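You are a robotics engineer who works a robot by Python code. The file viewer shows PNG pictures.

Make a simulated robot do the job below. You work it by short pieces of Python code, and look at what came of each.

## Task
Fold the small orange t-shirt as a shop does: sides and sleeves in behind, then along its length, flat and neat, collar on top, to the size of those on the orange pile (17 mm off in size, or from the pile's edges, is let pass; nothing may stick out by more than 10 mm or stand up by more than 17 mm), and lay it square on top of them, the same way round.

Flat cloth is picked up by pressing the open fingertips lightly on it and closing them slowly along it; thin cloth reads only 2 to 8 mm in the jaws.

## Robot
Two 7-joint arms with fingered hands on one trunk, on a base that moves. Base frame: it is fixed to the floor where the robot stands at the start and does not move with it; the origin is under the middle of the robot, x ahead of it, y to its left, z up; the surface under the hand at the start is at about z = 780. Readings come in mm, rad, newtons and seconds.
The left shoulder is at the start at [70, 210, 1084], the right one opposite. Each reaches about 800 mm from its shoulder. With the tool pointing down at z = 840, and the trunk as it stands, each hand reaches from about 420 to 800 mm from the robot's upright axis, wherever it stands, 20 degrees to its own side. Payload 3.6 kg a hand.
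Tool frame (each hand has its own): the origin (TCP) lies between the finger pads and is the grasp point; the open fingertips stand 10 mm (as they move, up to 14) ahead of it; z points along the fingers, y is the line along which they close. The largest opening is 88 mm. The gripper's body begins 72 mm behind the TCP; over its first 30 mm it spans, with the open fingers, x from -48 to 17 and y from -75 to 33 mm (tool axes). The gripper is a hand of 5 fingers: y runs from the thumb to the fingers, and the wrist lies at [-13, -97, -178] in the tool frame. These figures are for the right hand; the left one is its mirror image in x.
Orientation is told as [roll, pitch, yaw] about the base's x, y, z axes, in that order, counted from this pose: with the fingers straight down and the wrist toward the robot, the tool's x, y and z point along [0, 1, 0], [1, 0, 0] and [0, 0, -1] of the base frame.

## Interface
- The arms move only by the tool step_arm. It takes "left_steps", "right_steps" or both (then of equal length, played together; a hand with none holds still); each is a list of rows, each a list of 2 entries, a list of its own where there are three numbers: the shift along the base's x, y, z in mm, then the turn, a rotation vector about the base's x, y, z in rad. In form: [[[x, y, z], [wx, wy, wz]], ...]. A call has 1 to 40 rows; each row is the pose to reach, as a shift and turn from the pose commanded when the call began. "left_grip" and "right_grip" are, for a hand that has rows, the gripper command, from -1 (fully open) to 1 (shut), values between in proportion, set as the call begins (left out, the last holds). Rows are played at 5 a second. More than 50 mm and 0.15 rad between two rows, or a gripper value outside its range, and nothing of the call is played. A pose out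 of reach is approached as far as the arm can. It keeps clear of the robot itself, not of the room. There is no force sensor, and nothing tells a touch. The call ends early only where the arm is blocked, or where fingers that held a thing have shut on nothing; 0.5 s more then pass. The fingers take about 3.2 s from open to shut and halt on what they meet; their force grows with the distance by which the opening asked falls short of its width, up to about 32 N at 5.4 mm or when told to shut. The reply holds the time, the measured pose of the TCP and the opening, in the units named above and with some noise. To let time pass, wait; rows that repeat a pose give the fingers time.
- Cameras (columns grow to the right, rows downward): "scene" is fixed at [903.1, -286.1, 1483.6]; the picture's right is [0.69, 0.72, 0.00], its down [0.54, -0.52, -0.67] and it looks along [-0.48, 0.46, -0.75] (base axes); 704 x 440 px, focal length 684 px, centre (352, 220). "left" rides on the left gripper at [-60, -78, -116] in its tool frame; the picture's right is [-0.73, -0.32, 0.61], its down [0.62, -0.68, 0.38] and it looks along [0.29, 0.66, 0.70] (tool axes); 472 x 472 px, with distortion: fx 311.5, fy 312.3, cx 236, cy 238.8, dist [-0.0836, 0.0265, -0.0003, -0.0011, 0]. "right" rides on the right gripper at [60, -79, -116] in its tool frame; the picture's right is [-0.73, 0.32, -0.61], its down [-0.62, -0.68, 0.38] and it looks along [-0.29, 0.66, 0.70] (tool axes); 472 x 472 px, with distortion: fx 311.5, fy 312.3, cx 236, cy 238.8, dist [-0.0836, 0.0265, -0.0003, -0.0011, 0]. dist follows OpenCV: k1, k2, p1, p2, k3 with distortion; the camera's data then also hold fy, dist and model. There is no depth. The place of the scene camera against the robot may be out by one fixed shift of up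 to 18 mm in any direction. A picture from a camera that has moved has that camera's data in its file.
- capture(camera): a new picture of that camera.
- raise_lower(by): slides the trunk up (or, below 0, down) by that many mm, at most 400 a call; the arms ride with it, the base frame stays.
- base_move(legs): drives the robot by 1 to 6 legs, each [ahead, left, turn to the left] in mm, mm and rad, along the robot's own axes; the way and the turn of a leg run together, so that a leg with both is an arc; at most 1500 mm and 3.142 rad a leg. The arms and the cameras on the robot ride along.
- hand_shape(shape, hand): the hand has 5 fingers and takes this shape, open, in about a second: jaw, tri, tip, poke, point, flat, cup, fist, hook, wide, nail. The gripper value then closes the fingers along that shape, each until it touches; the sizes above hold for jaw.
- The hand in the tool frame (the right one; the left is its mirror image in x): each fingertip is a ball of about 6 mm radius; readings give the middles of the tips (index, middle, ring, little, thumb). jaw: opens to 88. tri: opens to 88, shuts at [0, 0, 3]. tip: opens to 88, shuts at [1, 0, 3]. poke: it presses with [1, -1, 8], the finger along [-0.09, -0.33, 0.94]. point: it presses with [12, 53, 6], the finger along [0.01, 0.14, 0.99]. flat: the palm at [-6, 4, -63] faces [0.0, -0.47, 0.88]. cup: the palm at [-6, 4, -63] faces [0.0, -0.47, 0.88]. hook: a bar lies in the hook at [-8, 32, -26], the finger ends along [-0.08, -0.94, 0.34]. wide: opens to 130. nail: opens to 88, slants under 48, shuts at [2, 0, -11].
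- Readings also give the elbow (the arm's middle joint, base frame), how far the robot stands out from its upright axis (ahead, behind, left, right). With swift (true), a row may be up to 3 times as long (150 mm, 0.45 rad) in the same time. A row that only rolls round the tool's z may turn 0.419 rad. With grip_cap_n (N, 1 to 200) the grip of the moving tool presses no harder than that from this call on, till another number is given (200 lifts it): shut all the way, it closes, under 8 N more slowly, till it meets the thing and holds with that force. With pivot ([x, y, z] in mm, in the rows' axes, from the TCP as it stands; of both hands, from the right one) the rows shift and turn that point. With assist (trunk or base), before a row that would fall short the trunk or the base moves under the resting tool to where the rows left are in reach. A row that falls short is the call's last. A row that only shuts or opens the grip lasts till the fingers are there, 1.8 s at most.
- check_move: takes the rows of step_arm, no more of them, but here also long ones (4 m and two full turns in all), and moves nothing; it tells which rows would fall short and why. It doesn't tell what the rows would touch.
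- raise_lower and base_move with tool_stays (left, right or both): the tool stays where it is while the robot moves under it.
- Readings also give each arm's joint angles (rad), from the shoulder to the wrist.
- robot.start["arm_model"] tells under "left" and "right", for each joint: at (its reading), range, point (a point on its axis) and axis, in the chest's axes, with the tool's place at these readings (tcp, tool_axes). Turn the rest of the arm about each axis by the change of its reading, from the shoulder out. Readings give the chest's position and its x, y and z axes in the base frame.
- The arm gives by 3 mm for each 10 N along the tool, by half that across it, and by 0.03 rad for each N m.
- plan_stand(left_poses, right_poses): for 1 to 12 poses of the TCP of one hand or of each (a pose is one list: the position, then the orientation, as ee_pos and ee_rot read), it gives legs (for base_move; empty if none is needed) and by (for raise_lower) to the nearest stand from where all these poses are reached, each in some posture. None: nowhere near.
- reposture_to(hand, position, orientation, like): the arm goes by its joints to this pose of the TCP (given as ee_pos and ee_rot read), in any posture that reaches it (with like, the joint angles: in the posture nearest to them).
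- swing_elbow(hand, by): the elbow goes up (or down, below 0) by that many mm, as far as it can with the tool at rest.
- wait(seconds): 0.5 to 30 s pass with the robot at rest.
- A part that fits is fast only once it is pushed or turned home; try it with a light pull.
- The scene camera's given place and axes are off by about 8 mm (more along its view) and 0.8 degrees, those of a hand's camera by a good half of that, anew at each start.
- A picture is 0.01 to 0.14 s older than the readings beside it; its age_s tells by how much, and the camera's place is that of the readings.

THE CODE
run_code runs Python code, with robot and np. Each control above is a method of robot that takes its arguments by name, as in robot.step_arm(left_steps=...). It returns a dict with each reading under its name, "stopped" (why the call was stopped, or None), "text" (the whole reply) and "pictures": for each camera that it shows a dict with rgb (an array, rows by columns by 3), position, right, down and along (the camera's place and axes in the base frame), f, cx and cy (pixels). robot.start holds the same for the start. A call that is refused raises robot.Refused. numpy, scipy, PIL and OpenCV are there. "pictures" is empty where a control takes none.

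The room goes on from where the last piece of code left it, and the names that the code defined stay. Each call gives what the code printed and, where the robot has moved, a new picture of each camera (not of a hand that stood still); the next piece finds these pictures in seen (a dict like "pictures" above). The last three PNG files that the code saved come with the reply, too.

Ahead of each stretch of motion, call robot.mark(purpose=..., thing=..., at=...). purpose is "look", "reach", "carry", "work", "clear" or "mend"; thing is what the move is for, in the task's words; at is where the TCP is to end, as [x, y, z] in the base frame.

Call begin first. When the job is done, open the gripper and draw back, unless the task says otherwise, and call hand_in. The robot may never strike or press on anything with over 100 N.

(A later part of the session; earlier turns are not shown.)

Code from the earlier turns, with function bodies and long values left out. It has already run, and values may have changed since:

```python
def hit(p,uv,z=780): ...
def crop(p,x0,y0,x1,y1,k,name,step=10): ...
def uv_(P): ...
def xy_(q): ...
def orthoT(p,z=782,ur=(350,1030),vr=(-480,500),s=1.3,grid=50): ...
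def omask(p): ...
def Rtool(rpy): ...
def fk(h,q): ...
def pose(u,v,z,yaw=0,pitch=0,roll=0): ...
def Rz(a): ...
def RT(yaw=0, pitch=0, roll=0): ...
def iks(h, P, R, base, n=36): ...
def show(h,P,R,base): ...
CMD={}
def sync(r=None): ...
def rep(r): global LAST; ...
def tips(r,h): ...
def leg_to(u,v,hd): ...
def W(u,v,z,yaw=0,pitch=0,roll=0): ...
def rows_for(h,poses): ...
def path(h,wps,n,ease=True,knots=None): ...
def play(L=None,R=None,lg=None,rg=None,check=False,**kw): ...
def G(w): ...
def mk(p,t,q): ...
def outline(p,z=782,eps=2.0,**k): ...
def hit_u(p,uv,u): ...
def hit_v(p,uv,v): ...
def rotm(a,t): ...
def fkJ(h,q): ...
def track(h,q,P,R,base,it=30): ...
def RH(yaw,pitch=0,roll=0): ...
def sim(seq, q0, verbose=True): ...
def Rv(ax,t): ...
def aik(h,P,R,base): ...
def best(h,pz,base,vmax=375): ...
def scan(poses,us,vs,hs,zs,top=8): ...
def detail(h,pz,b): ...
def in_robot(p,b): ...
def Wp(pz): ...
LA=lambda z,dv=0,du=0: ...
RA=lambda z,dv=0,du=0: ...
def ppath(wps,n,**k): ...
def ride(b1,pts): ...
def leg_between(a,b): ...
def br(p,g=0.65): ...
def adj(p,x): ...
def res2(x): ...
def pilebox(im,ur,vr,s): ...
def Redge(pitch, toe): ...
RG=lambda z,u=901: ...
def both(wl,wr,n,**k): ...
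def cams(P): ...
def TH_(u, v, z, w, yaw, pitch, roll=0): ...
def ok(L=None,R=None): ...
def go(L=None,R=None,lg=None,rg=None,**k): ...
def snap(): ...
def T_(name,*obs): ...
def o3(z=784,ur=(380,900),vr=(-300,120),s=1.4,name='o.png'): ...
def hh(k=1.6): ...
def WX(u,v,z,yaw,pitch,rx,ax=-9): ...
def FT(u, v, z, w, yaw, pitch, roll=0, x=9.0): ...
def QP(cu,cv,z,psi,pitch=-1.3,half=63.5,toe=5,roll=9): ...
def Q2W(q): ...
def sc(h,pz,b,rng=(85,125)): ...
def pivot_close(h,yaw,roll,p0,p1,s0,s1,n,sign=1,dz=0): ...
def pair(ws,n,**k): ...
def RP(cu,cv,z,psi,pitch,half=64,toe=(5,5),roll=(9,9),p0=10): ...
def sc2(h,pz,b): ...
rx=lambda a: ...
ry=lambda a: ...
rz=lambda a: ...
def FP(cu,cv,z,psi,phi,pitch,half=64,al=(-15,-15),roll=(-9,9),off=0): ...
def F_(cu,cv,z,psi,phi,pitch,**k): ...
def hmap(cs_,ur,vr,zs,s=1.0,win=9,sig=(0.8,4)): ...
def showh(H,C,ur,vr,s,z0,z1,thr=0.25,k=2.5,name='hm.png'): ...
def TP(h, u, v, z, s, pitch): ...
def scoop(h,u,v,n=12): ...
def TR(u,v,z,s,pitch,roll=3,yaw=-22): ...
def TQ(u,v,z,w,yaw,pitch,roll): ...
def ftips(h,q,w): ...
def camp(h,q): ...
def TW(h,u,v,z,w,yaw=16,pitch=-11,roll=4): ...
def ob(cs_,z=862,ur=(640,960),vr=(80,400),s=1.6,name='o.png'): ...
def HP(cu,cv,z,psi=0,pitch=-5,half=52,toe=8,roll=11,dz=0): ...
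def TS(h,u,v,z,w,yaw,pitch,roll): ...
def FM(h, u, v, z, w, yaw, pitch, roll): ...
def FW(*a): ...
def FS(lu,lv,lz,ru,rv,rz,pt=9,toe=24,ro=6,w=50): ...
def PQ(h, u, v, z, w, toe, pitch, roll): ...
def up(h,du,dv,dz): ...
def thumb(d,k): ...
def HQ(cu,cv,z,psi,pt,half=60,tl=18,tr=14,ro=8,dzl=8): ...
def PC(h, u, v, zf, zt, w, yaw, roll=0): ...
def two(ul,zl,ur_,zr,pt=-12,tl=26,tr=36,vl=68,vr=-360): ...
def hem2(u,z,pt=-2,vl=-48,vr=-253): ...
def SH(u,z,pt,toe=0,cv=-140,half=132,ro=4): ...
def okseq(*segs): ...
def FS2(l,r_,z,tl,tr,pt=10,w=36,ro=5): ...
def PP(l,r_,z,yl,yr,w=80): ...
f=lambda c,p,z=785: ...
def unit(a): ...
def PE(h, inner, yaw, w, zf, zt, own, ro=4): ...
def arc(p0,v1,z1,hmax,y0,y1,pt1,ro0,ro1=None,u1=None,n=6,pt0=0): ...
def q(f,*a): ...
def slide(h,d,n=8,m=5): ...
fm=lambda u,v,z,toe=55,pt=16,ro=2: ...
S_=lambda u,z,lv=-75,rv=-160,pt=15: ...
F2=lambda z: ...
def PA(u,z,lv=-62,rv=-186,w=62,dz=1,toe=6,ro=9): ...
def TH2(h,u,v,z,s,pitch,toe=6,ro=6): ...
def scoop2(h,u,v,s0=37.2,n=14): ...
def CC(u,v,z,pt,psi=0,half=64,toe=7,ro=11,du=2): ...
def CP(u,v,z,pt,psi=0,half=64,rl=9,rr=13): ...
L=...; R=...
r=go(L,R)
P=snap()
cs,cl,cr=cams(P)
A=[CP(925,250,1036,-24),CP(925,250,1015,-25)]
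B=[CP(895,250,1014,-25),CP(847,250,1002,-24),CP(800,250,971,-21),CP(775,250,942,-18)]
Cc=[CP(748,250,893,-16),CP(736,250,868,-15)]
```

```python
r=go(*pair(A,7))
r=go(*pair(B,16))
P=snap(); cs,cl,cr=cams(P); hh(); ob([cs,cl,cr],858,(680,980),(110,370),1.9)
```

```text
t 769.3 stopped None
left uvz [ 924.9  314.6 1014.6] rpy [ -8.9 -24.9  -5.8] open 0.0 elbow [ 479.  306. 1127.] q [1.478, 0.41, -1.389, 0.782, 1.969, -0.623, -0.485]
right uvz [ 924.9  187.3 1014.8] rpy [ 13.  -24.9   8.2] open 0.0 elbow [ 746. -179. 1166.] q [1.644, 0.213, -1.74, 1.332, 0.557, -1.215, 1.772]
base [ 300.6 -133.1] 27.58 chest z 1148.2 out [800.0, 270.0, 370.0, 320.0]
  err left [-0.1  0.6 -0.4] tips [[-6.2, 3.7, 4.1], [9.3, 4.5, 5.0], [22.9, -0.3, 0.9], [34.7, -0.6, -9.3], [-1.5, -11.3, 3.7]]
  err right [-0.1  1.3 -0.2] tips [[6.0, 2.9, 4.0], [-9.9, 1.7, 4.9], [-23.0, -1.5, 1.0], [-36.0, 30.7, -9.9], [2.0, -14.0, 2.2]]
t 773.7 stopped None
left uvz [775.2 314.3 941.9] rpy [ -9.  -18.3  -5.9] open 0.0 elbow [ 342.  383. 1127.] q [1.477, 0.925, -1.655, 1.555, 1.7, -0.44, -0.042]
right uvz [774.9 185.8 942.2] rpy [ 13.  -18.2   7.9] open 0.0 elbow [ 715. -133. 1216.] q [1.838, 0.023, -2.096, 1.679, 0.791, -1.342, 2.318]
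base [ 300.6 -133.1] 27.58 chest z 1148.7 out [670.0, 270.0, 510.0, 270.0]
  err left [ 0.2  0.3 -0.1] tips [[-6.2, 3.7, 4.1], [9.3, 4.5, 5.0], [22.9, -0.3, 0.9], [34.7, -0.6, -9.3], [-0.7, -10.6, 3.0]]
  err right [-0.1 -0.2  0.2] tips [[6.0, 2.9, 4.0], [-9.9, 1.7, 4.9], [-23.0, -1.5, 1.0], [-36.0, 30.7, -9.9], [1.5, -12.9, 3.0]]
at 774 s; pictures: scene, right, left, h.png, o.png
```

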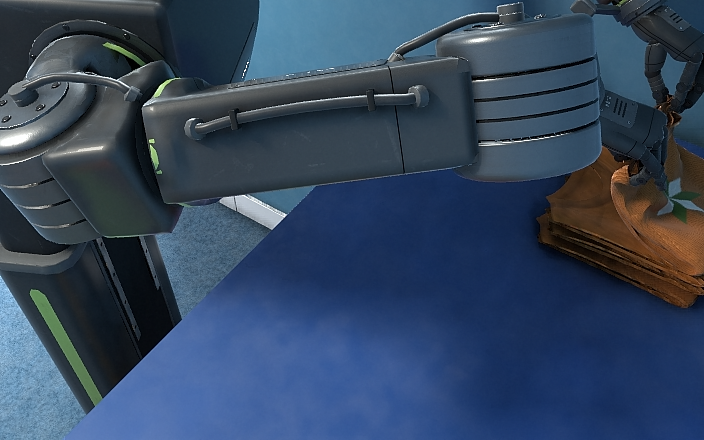

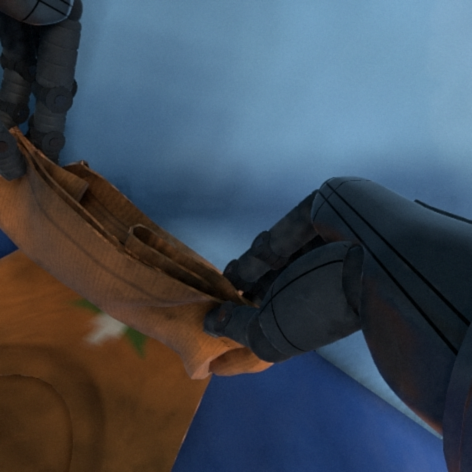

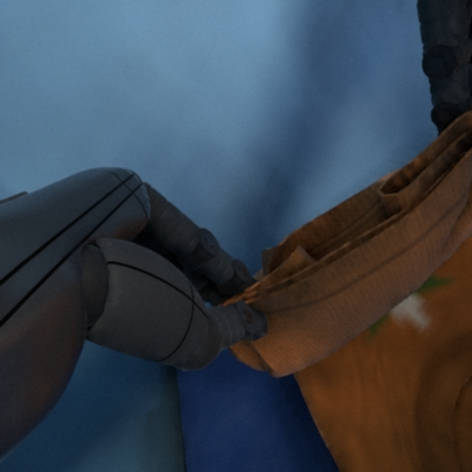

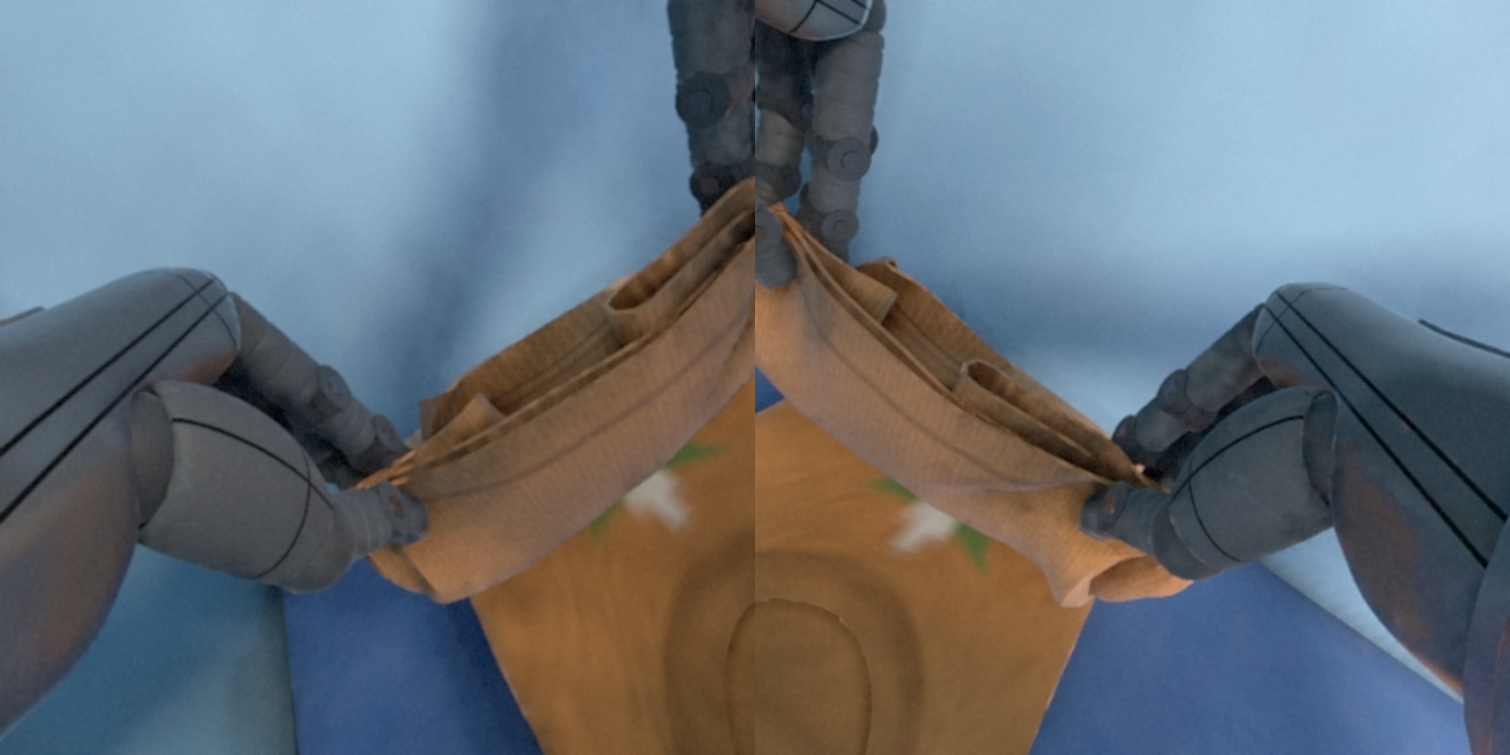

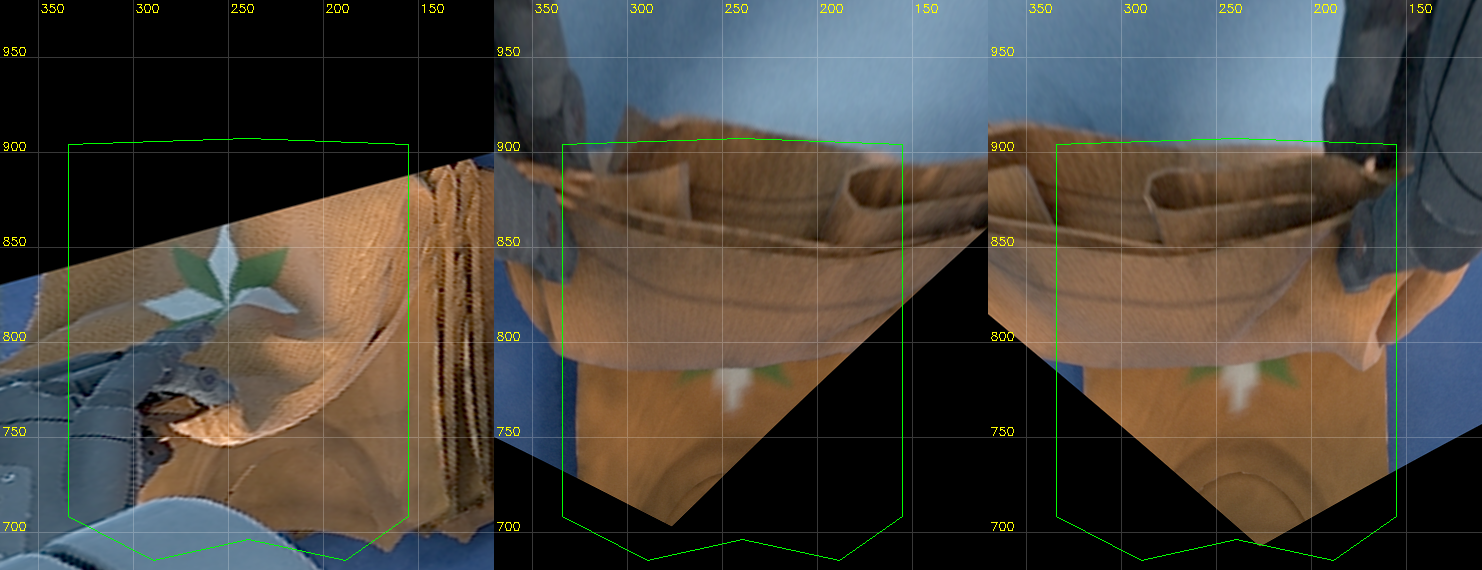

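```python
crop(br(cs),540,90,704,320,4.5,'a.png')
for z in (845,855,865): print(z,uv_(hit(cs,np.array([[698,281.],[660,250],[640,232],[673,213]]),z)).round(0).tolist())
```

```text
845 [[888.0, 151.0, 845.0], [837.0, 173.0, 845.0], [808.0, 187.0, 845.0], [832.0, 242.0, 845.0]]
855 [[887.0, 141.0, 855.0], [837.0, 163.0, 855.0], [808.0, 177.0, 855.0], [832.0, 231.0, 855.0]]
865 [[886.0, 132.0, 865.0], [837.0, 153.0, 865.0], [808.0, 167.0, 865.0], [832.0, 219.0, 865.0]]
at 774 s; pictures: a.png
```

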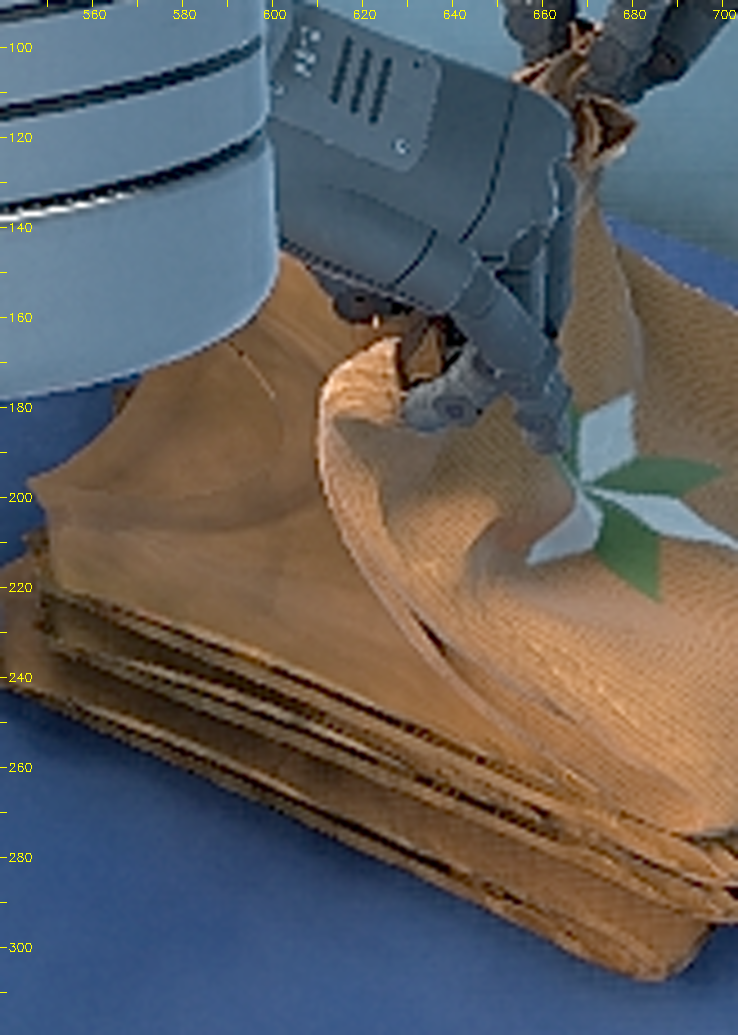

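```python
r=go(*pair([CP(756,250,912,-13),CP(741,250,882,-9)],8))
P=snap(); cs,cl,cr=cams(P); hh(); ob([cs,cl,cr],860,(680,980),(110,370),1.9); crop(br(cs),540,90,704,320,4.5,'a.png')
```

```text
t 779.2 stopped None
left uvz [741.  314.1 882.3] rpy [-9.1 -9.2 -5.9] open 0.0 elbow [ 338.  384. 1115.] q [1.428, 0.937, -1.709, 1.567, 1.641, -0.504, 0.003]
right uvz [741.3 186.2 881.6] rpy [12.7 -9.1  8. ] open 0.0 elbow [ 716. -123. 1179.] q [1.719, -0.005, -2.091, 1.641, 0.827, -1.293, 2.334]
base [ 300.6 -133.1] 27.58 chest z 1148.4 out [640.0, 270.0, 510.0, 270.0]
  err left [0.  0.1 0.3] tips [[-6.3, 2.8, 4.4], [9.3, 4.5, 5.0], [22.9, -0.3, 0.9], [34.7, -0.6, -9.3], [-1.3, -11.7, 3.1]]
  err right [ 0.3  0.2 -0.4] tips [[6.0, 2.9, 4.0], [-9.2, 1.8, 4.6], [-23.0, -1.5, 1.0], [-36.0, 30.7, -9.9], [1.5, -12.9, 3.0]]
at 779 s; pictures: scene, right, left, h.png, o.png, a.png
```

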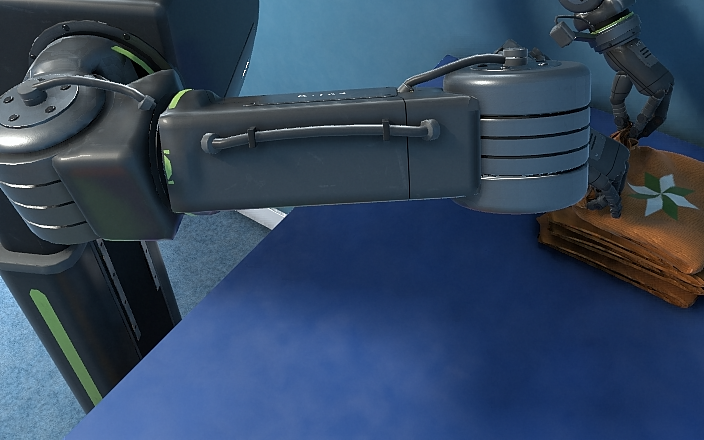

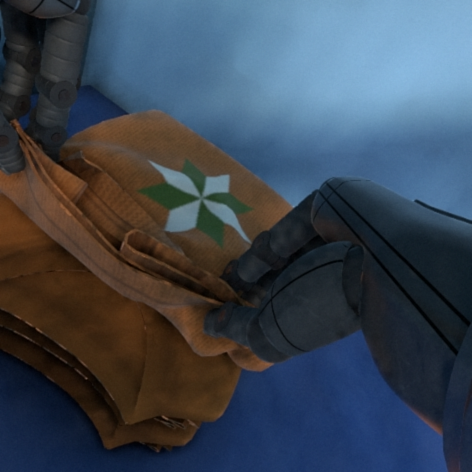

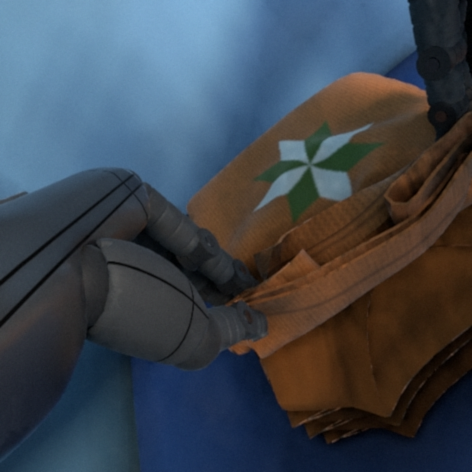

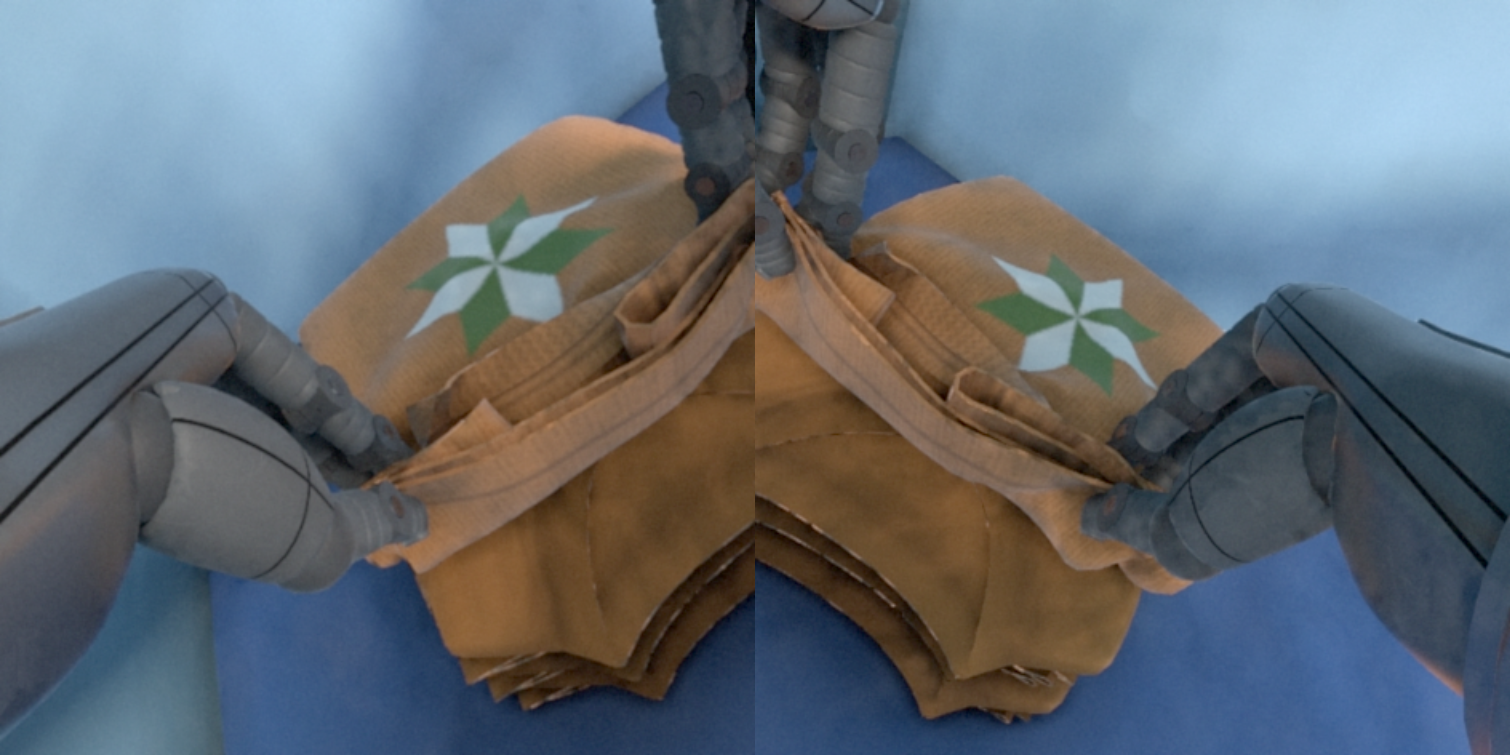

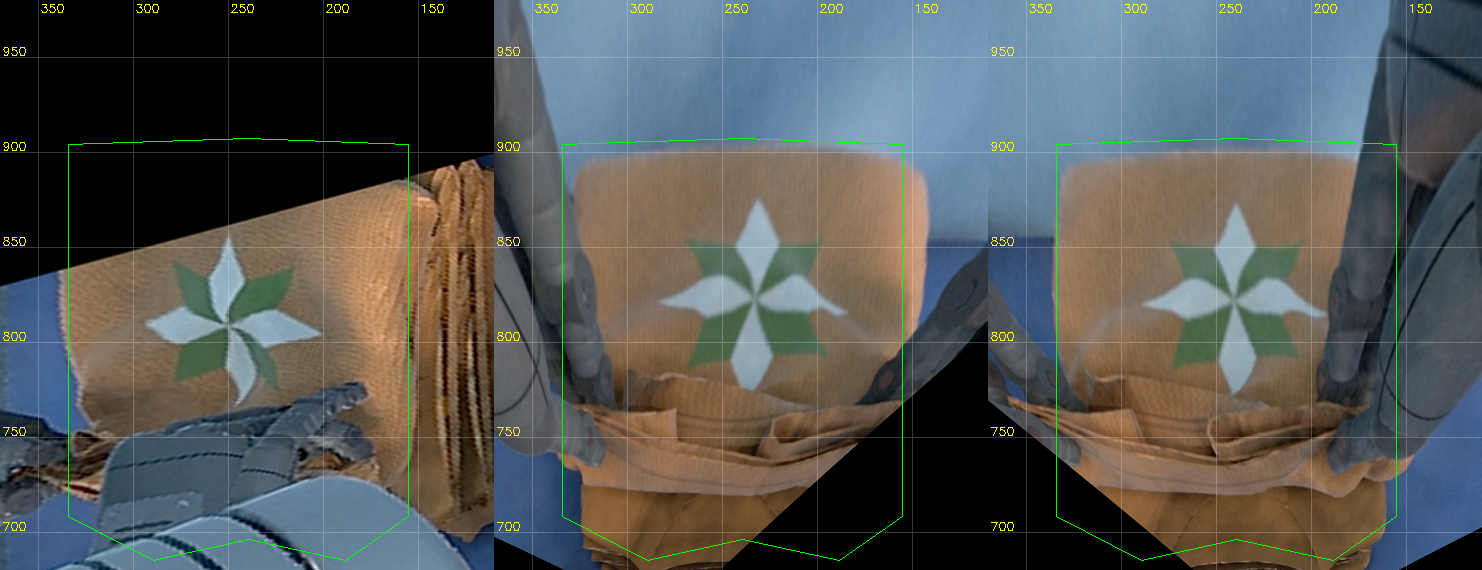

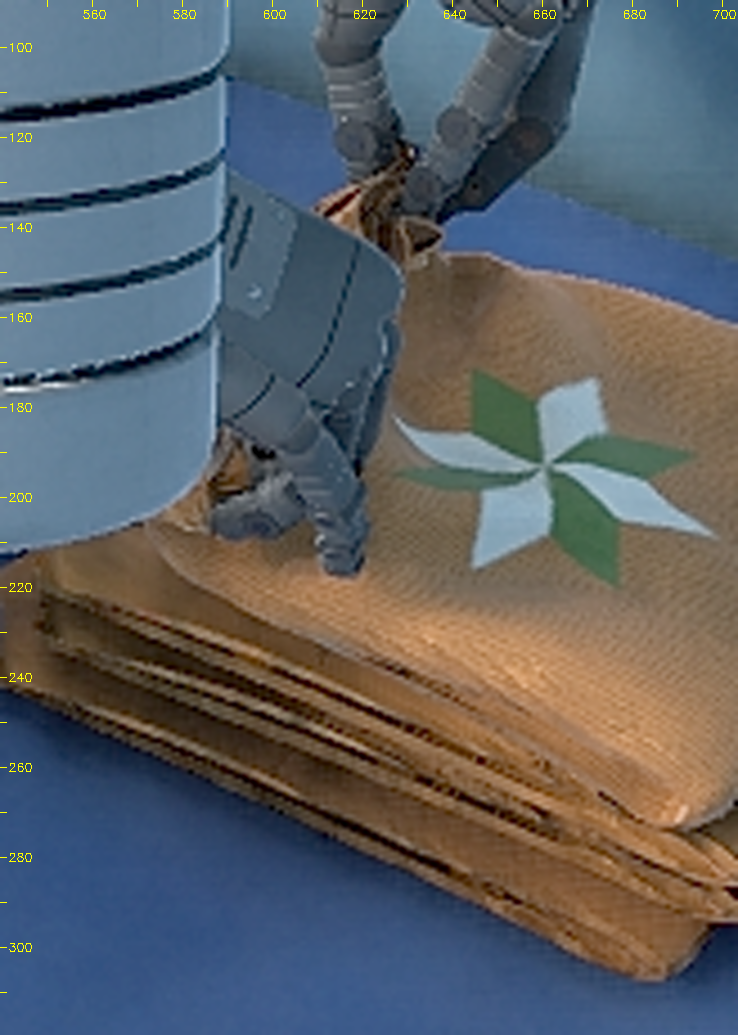

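```python
T_('star c',(cl,(310,165)),(cr,(201.5,198.5)),(cs,(660.5,193)))
T_('star far',(cl,(279,141)),(cr,(229,175)),(cs,(699,209)))
T_('star near',(cl,(351,197)),(cr,(166,231)),(cs,(627,181.5)))
T_('L collar tip',(cl,(255,255)),(cs,(637,141)))
ur=(740,930);vr=(130,350)
H,C=hmap([cl,cr],ur,vr,np.arange(835,900,1.0),1.5,8); showh(H,C,ur,vr,1.5,845,885)
for z in (850,858,866): print(z,uv_(hit(cl,np.array([[188,208.],[265,132],[355,72]]),z)).round(0).tolist(),uv_(hit(cr,np.array([[155,110.],[230,157],[290,205]]),z)).round(0).tolist(),uv_(hit(cs,np.array([[690,273.],[703,266]]),z)).round(0).tolist())
```

```text
star c [808.2 237.5 870.5] [[-1.0, 0.1], [0.4, -0.4], [-0.6, 0.3]]
star far [855.4 236.3 870.8] [[-0.7, 0.7], [0.9, -0.5], [-0.6, 0.3]]
star near [766.4 238.  867.3] [[-1.3, 0.6], [1.1, -0.2], [-0.6, 0.1]]
L collar tip [754.7 295.3 887.8] [[0.1, 0.0], [0.0, -0.0]]
850 [[903.0, 329.0, 850.0], [923.0, 228.0, 850.0], [904.0, 133.0, 850.0]] [[905.0, 339.0, 850.0], [919.0, 254.0, 850.0], [914.0, 177.0, 850.0]] [[876.0, 153.0, 850.0], [886.0, 171.0, 850.0]]
858 [[888.0, 327.0, 858.0], [907.0, 231.0, 858.0], [889.0, 142.0, 858.0]] [[890.0, 332.0, 858.0], [904.0, 252.0, 858.0], [899.0, 179.0, 858.0]] [[876.0, 145.0, 858.0], [885.0, 163.0, 858.0]]
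866 [[873.0, 324.0, 866.0], [891.0, 234.0, 866.0], [874.0, 150.0, 866.0]] [[876.0, 325.0, 866.0], [889.0, 249.0, 866.0], [884.0, 181.0, 866.0]] [[875.0, 137.0, 866.0], [884.0, 155.0, 866.0]]
at 779 s; pictures: hm.png
```

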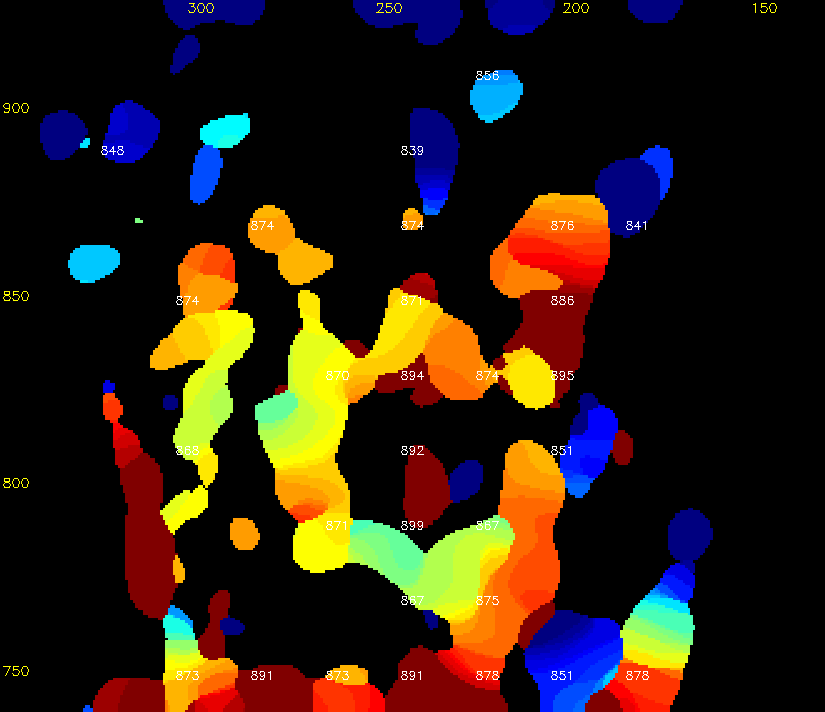

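```python
U1=[CP(765,250,925,-14),CP(805,250,972,-20),CP(860,250,1012,-25),CP(915,251,1034,-29),CP(931,251,1022,-30),CP(931,251,1002,-30)]
B=[CP(900,251,1000,-28),CP(860,251,988,-25),CP(818,251,960,-21),CP(795,251,932,-17),CP(775,251,905,-12),CP(763,251,884,-9)]
if okseq((U1,20),(B,18)):
    mk('mend','small orange t-shirt',(756,251,875))
    r=go(*pair(U1,20))
    r=go(*pair(B,20))
    P=snap(); cs,cl,cr=cams(P); hh(); ob([cs,cl,cr],862,(680,980),(110,370),1.9); crop(br(cs),540,90,704,320,4.5,'a.png')
```

```text
t 784.3 stopped None
left uvz [ 931.7  315.8 1002. ] rpy [ -8.9 -29.8  -6.2] open 0.0 elbow [ 479.  303. 1106.] q [1.391, 0.401, -1.278, 0.77, 1.99, -0.565, -0.62]
right uvz [ 931.4  186.9 1001.4] rpy [ 13.1 -29.9   8.1] open 0.0 elbow [ 736. -167. 1199.] q [1.777, 0.152, -2.042, 1.339, 0.576, -1.124, 2.025]
base [ 300.6 -133.1] 27.58 chest z 1149.3 out [800.0, 270.0, 370.0, 300.0]
  err left [0.7 0.8 0. ] tips [[-5.6, 3.4, 4.3], [9.3, 4.5, 5.0], [22.9, -0.3, 0.9], [34.7, -0.6, -9.3], [-1.2, -10.7, 2.5]]
  err right [ 0.4 -0.1 -0.6] tips [[6.0, 3.8, 3.9], [-10.6, 2.3, 3.7], [-23.0, -1.5, 1.0], [-36.0, 30.7, -9.9], [2.1, -12.8, 1.2]]
t 789.4 stopped None
left uvz [763.  315.  883.9] rpy [-9.1 -9.4 -5.8] open 0.0 elbow [ 358.  377. 1113.] q [1.426, 0.869, -1.693, 1.48, 1.681, -0.517, -0.037]
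right uvz [763.  187.3 884.1] rpy [13. -9.  8.] open 0.0 elbow [ 728. -140. 1154.] q [1.628, 0.068, -1.984, 1.599, 0.75, -1.321, 2.208]
base [ 300.6 -133.1] 27.58 chest z 1148.0 out [660.0, 270.0, 500.0, 280.0]
  err left [ 0.  -0.  -0.1] tips [[-6.1, 3.3, 4.0], [9.3, 4.5, 5.0], [22.9, -0.3, 0.9], [34.7, -0.6, -9.3], [-1.1, -11.3, 2.8]]
  err right [0.  0.3 0.1] tips [[6.0, 3.6, 3.9], [-10.0, 0.6, 5.1], [-23.0, -1.5, 1.0], [-36.0, 30.7, -9.9], [1.8, -12.5, 2.6]]
at 789 s; pictures: scene, right, left, h.png, o.png, a.png
```

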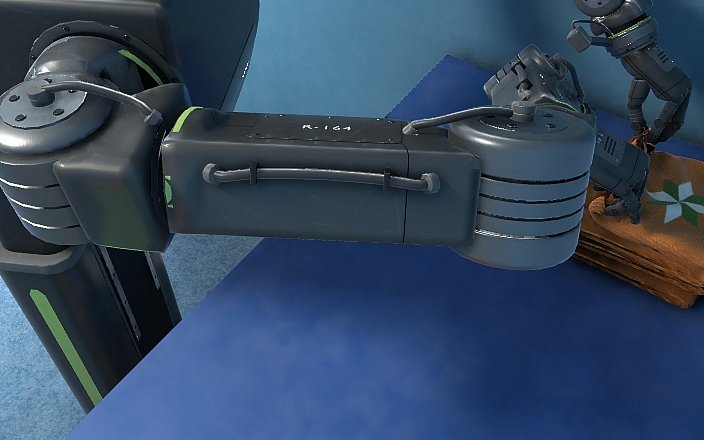

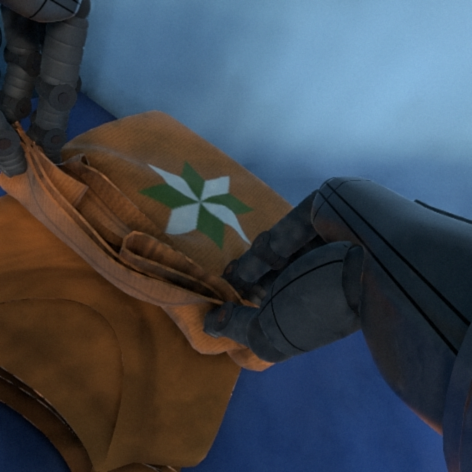

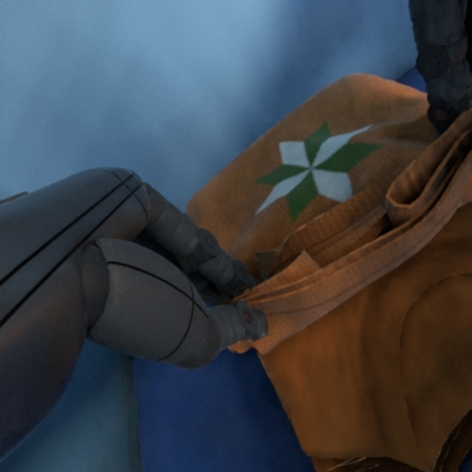

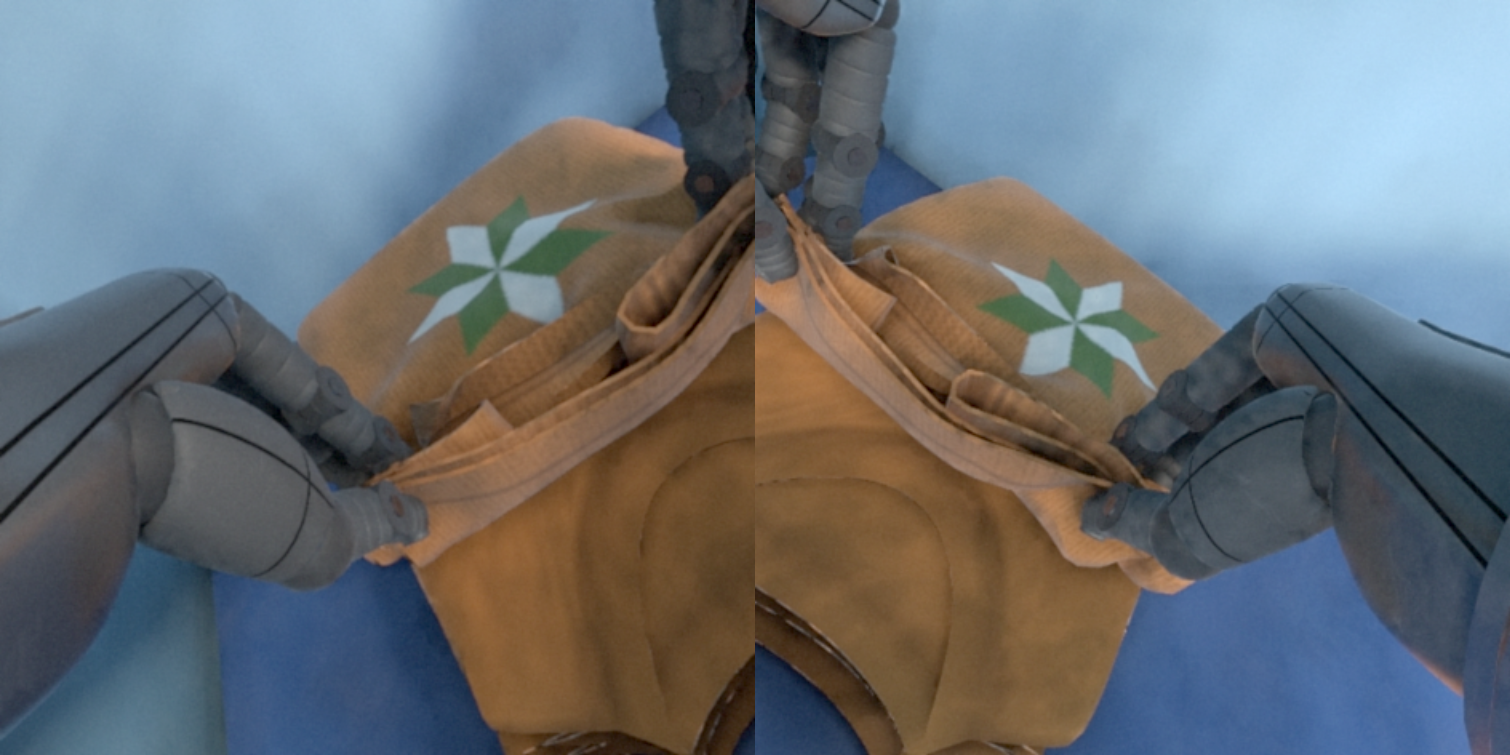

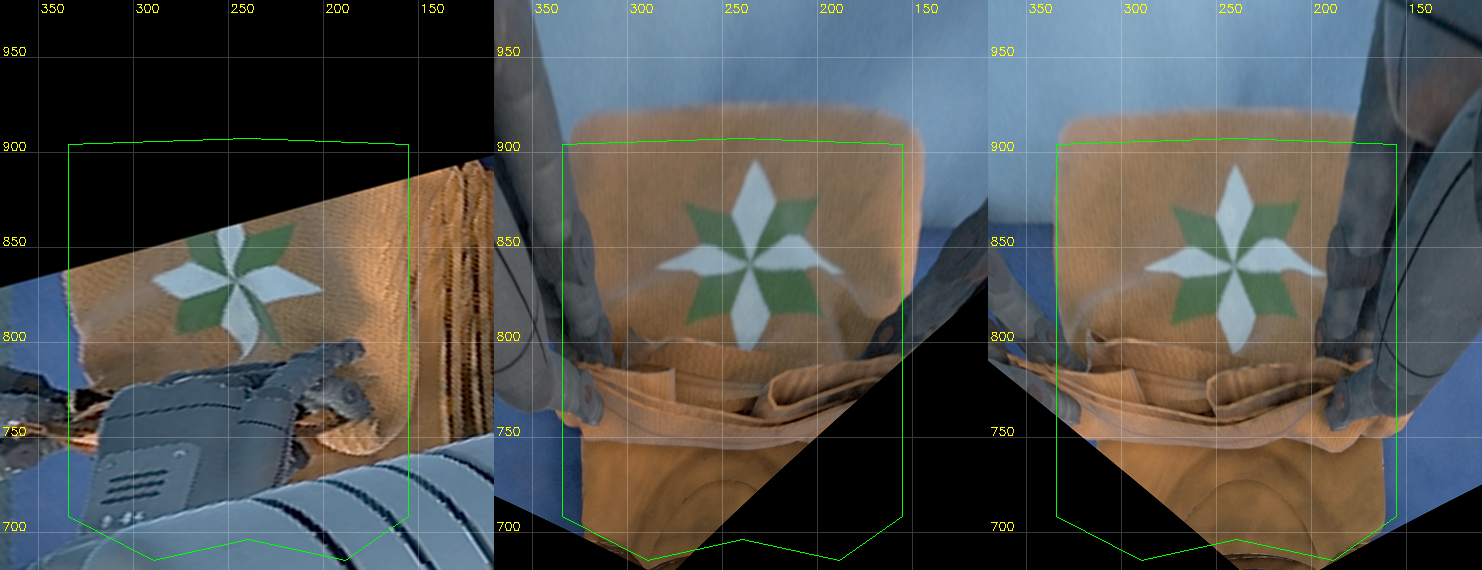

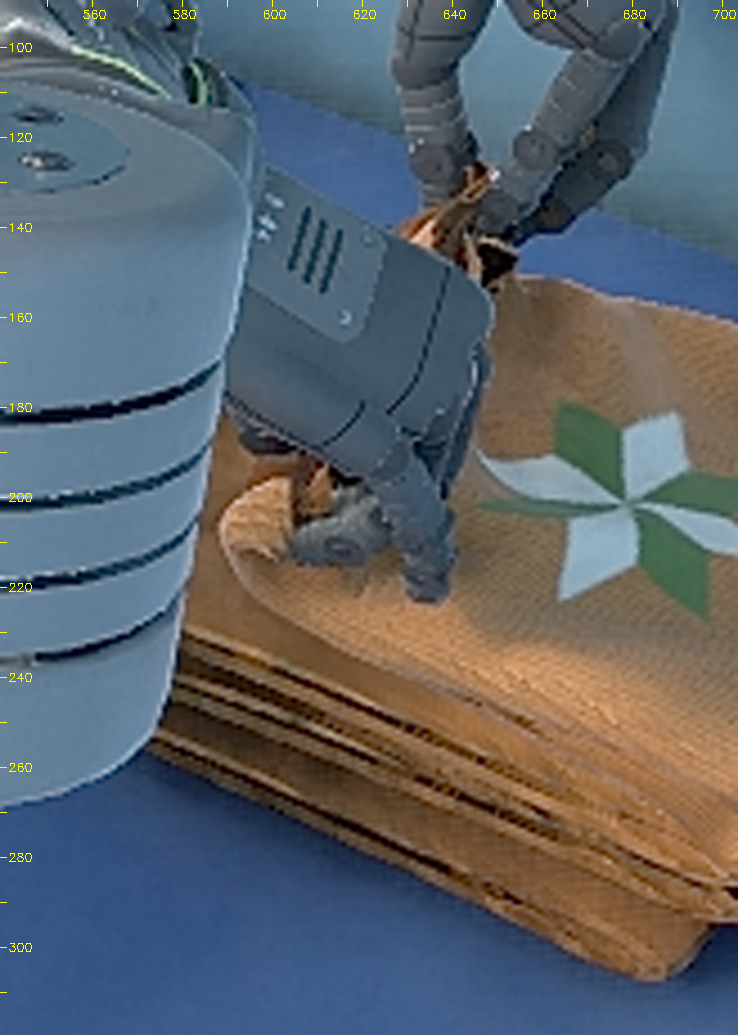

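```python
T_('star c',(cl,(311,168)),(cr,(200,201)),(cs,(679,202)))
for pt in (-30,-25,-20,-15):
    A=[CP(752,251.5,874,(pt-9)/2),CP(742,252,865,pt)]
    o=q(okseq,(A,7)); print(pt,o)
    if o[0] and pt>=-25: break
mk('carry','small orange t-shirt',(742,252,865))
r=go(*pair(A,8)); print(tips(r,'left').round(1),tips(r,'right').round(1))
P=snap(); cs,cl,cr=cams(P); hh(); ob([cs,cl,cr],865,(660,960),(110,370),1.9); crop(br(cs),540,90,704,320,4.5,'a.png')
```

```text
star c [832.1 238.4 868.5] [[-0.8, 0.5], [0.9, 0.7], [-0.1, -0.2]]
-30 (True, '')
-25 (True, '')
t 792.3 stopped None
left uvz [742.5 316.8 866.3] rpy [ -8.9 -25.5  -5.9] open 0.0 elbow [ 307.  382. 1078.] q [1.182, 1.005, -1.559, 1.595, 1.841, -0.185, -0.375]
right uvz [742.6 187.5 865.9] rpy [ 13.  -25.1   8.2] open 0.0 elbow [ 684.  -80. 1180.] q [1.742, -0.19, -2.314, 1.63, 0.674, -1.412, 2.595]
base [ 300.6 -133.1] 27.58 chest z 1149.1 out [640.0, 270.0, 520.0, 270.0]
  err left [0.5 0.8 1.3] tips [[-6.1, 3.3, 4.0], [9.4, 5.6, 6.3], [22.9, -0.3, 0.9], [34.7, -0.6, -9.3], [-0.3, -10.1, 3.5]]
  err right [ 0.6 -0.5  0.9] tips [[6.0, 3.6, 3.9], [-10.0, 0.6, 5.1], [-23.0, -1.5, 1.0], [-36.0, 30.7, -9.9], [1.8, -12.5, 2.6]]
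[[746.1 309.7 865. ]
 [751.7 324.2 861.8]
 [746.5 339.  862.2]
 [744.  352.5 869.5]
 [734.8 316.7 858.9]] [[745.9 194.8 865.2]
 [747.4 179.5 859.6]
 [747.  165.7 859.7]
 [774.8 154.5 880.3]
 [731.9 188.3 858.7]]
at 792 s; pictures: scene, right, left, h.png, o.png, a.png
```

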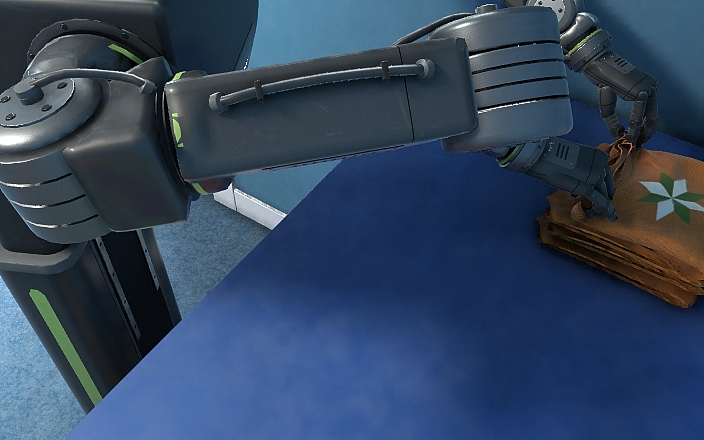

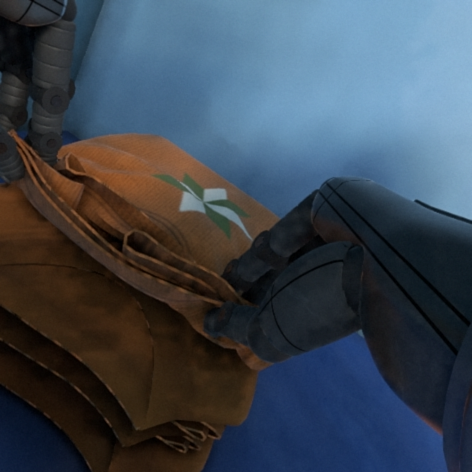

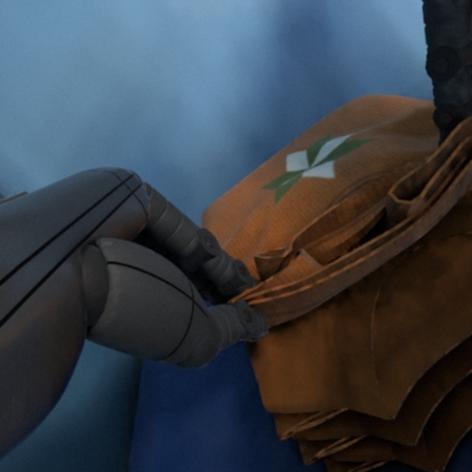

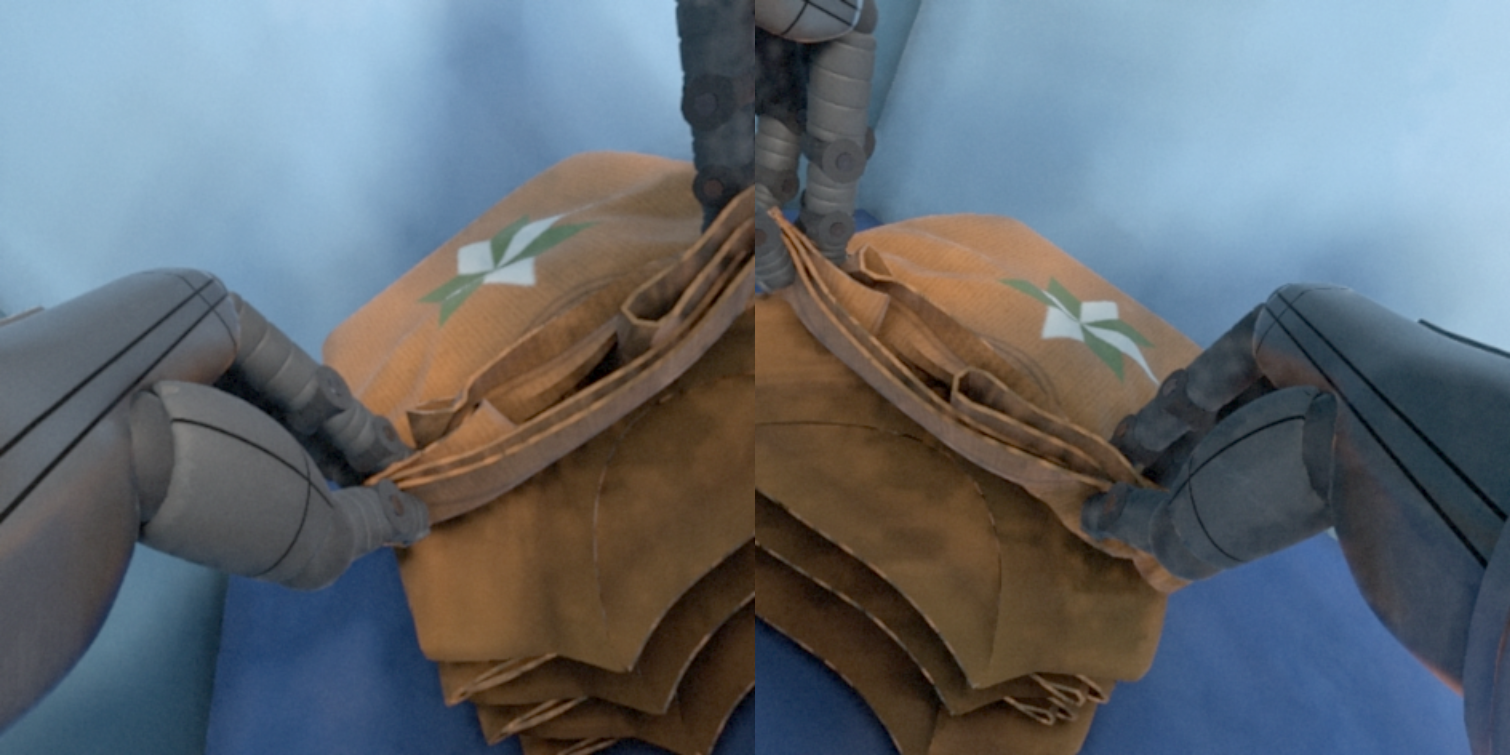

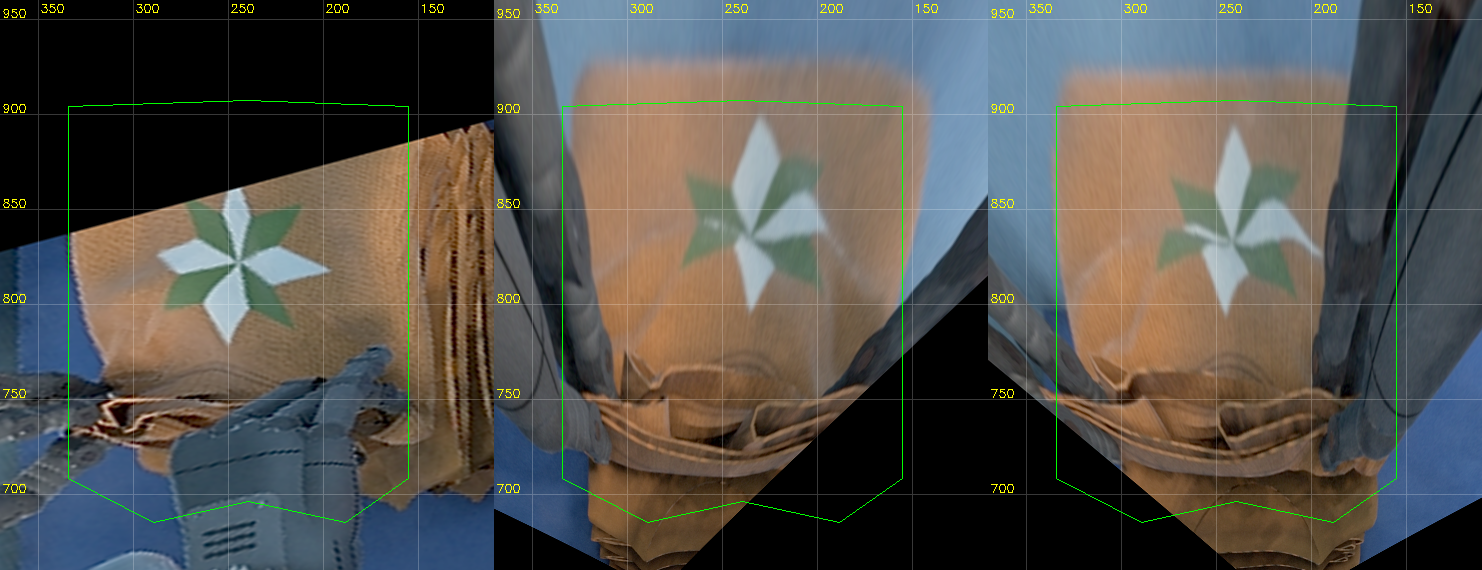

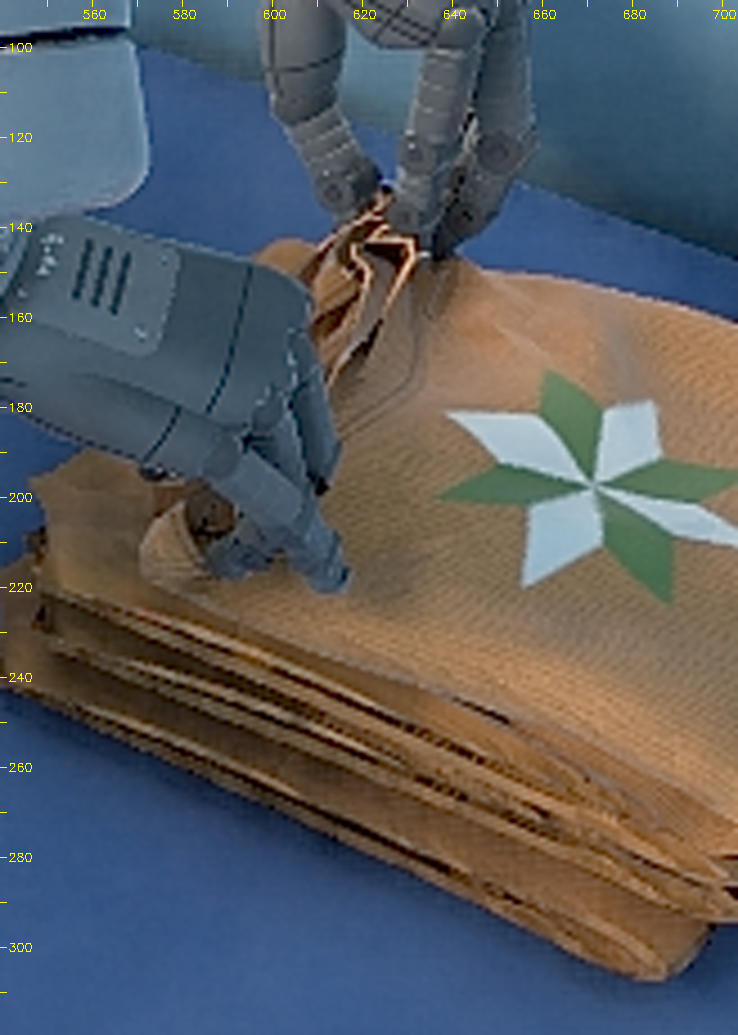

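```python
P=snap(); cs,cl,cr=cams(P)
hh()
print(CMD)
```

```text
{'left': (array([657.65021417, 466.81494814, 865.        ]), array([[-0.04267049,  0.90083455,  0.43206057],
       [ 0.98897841,  0.09945306, -0.10968499],
       [-0.14177777,  0.42261826, -0.89514963]])), 'right': (array([684.91810361, 341.75311461, 865.        ]), array([[-0.42720734,  0.85001604,  0.30816654],
       [ 0.88086828,  0.31443048,  0.35384255],
       [ 0.20387489,  0.42261826, -0.88307918]]))}
at 796 s; pictures: h.png
```

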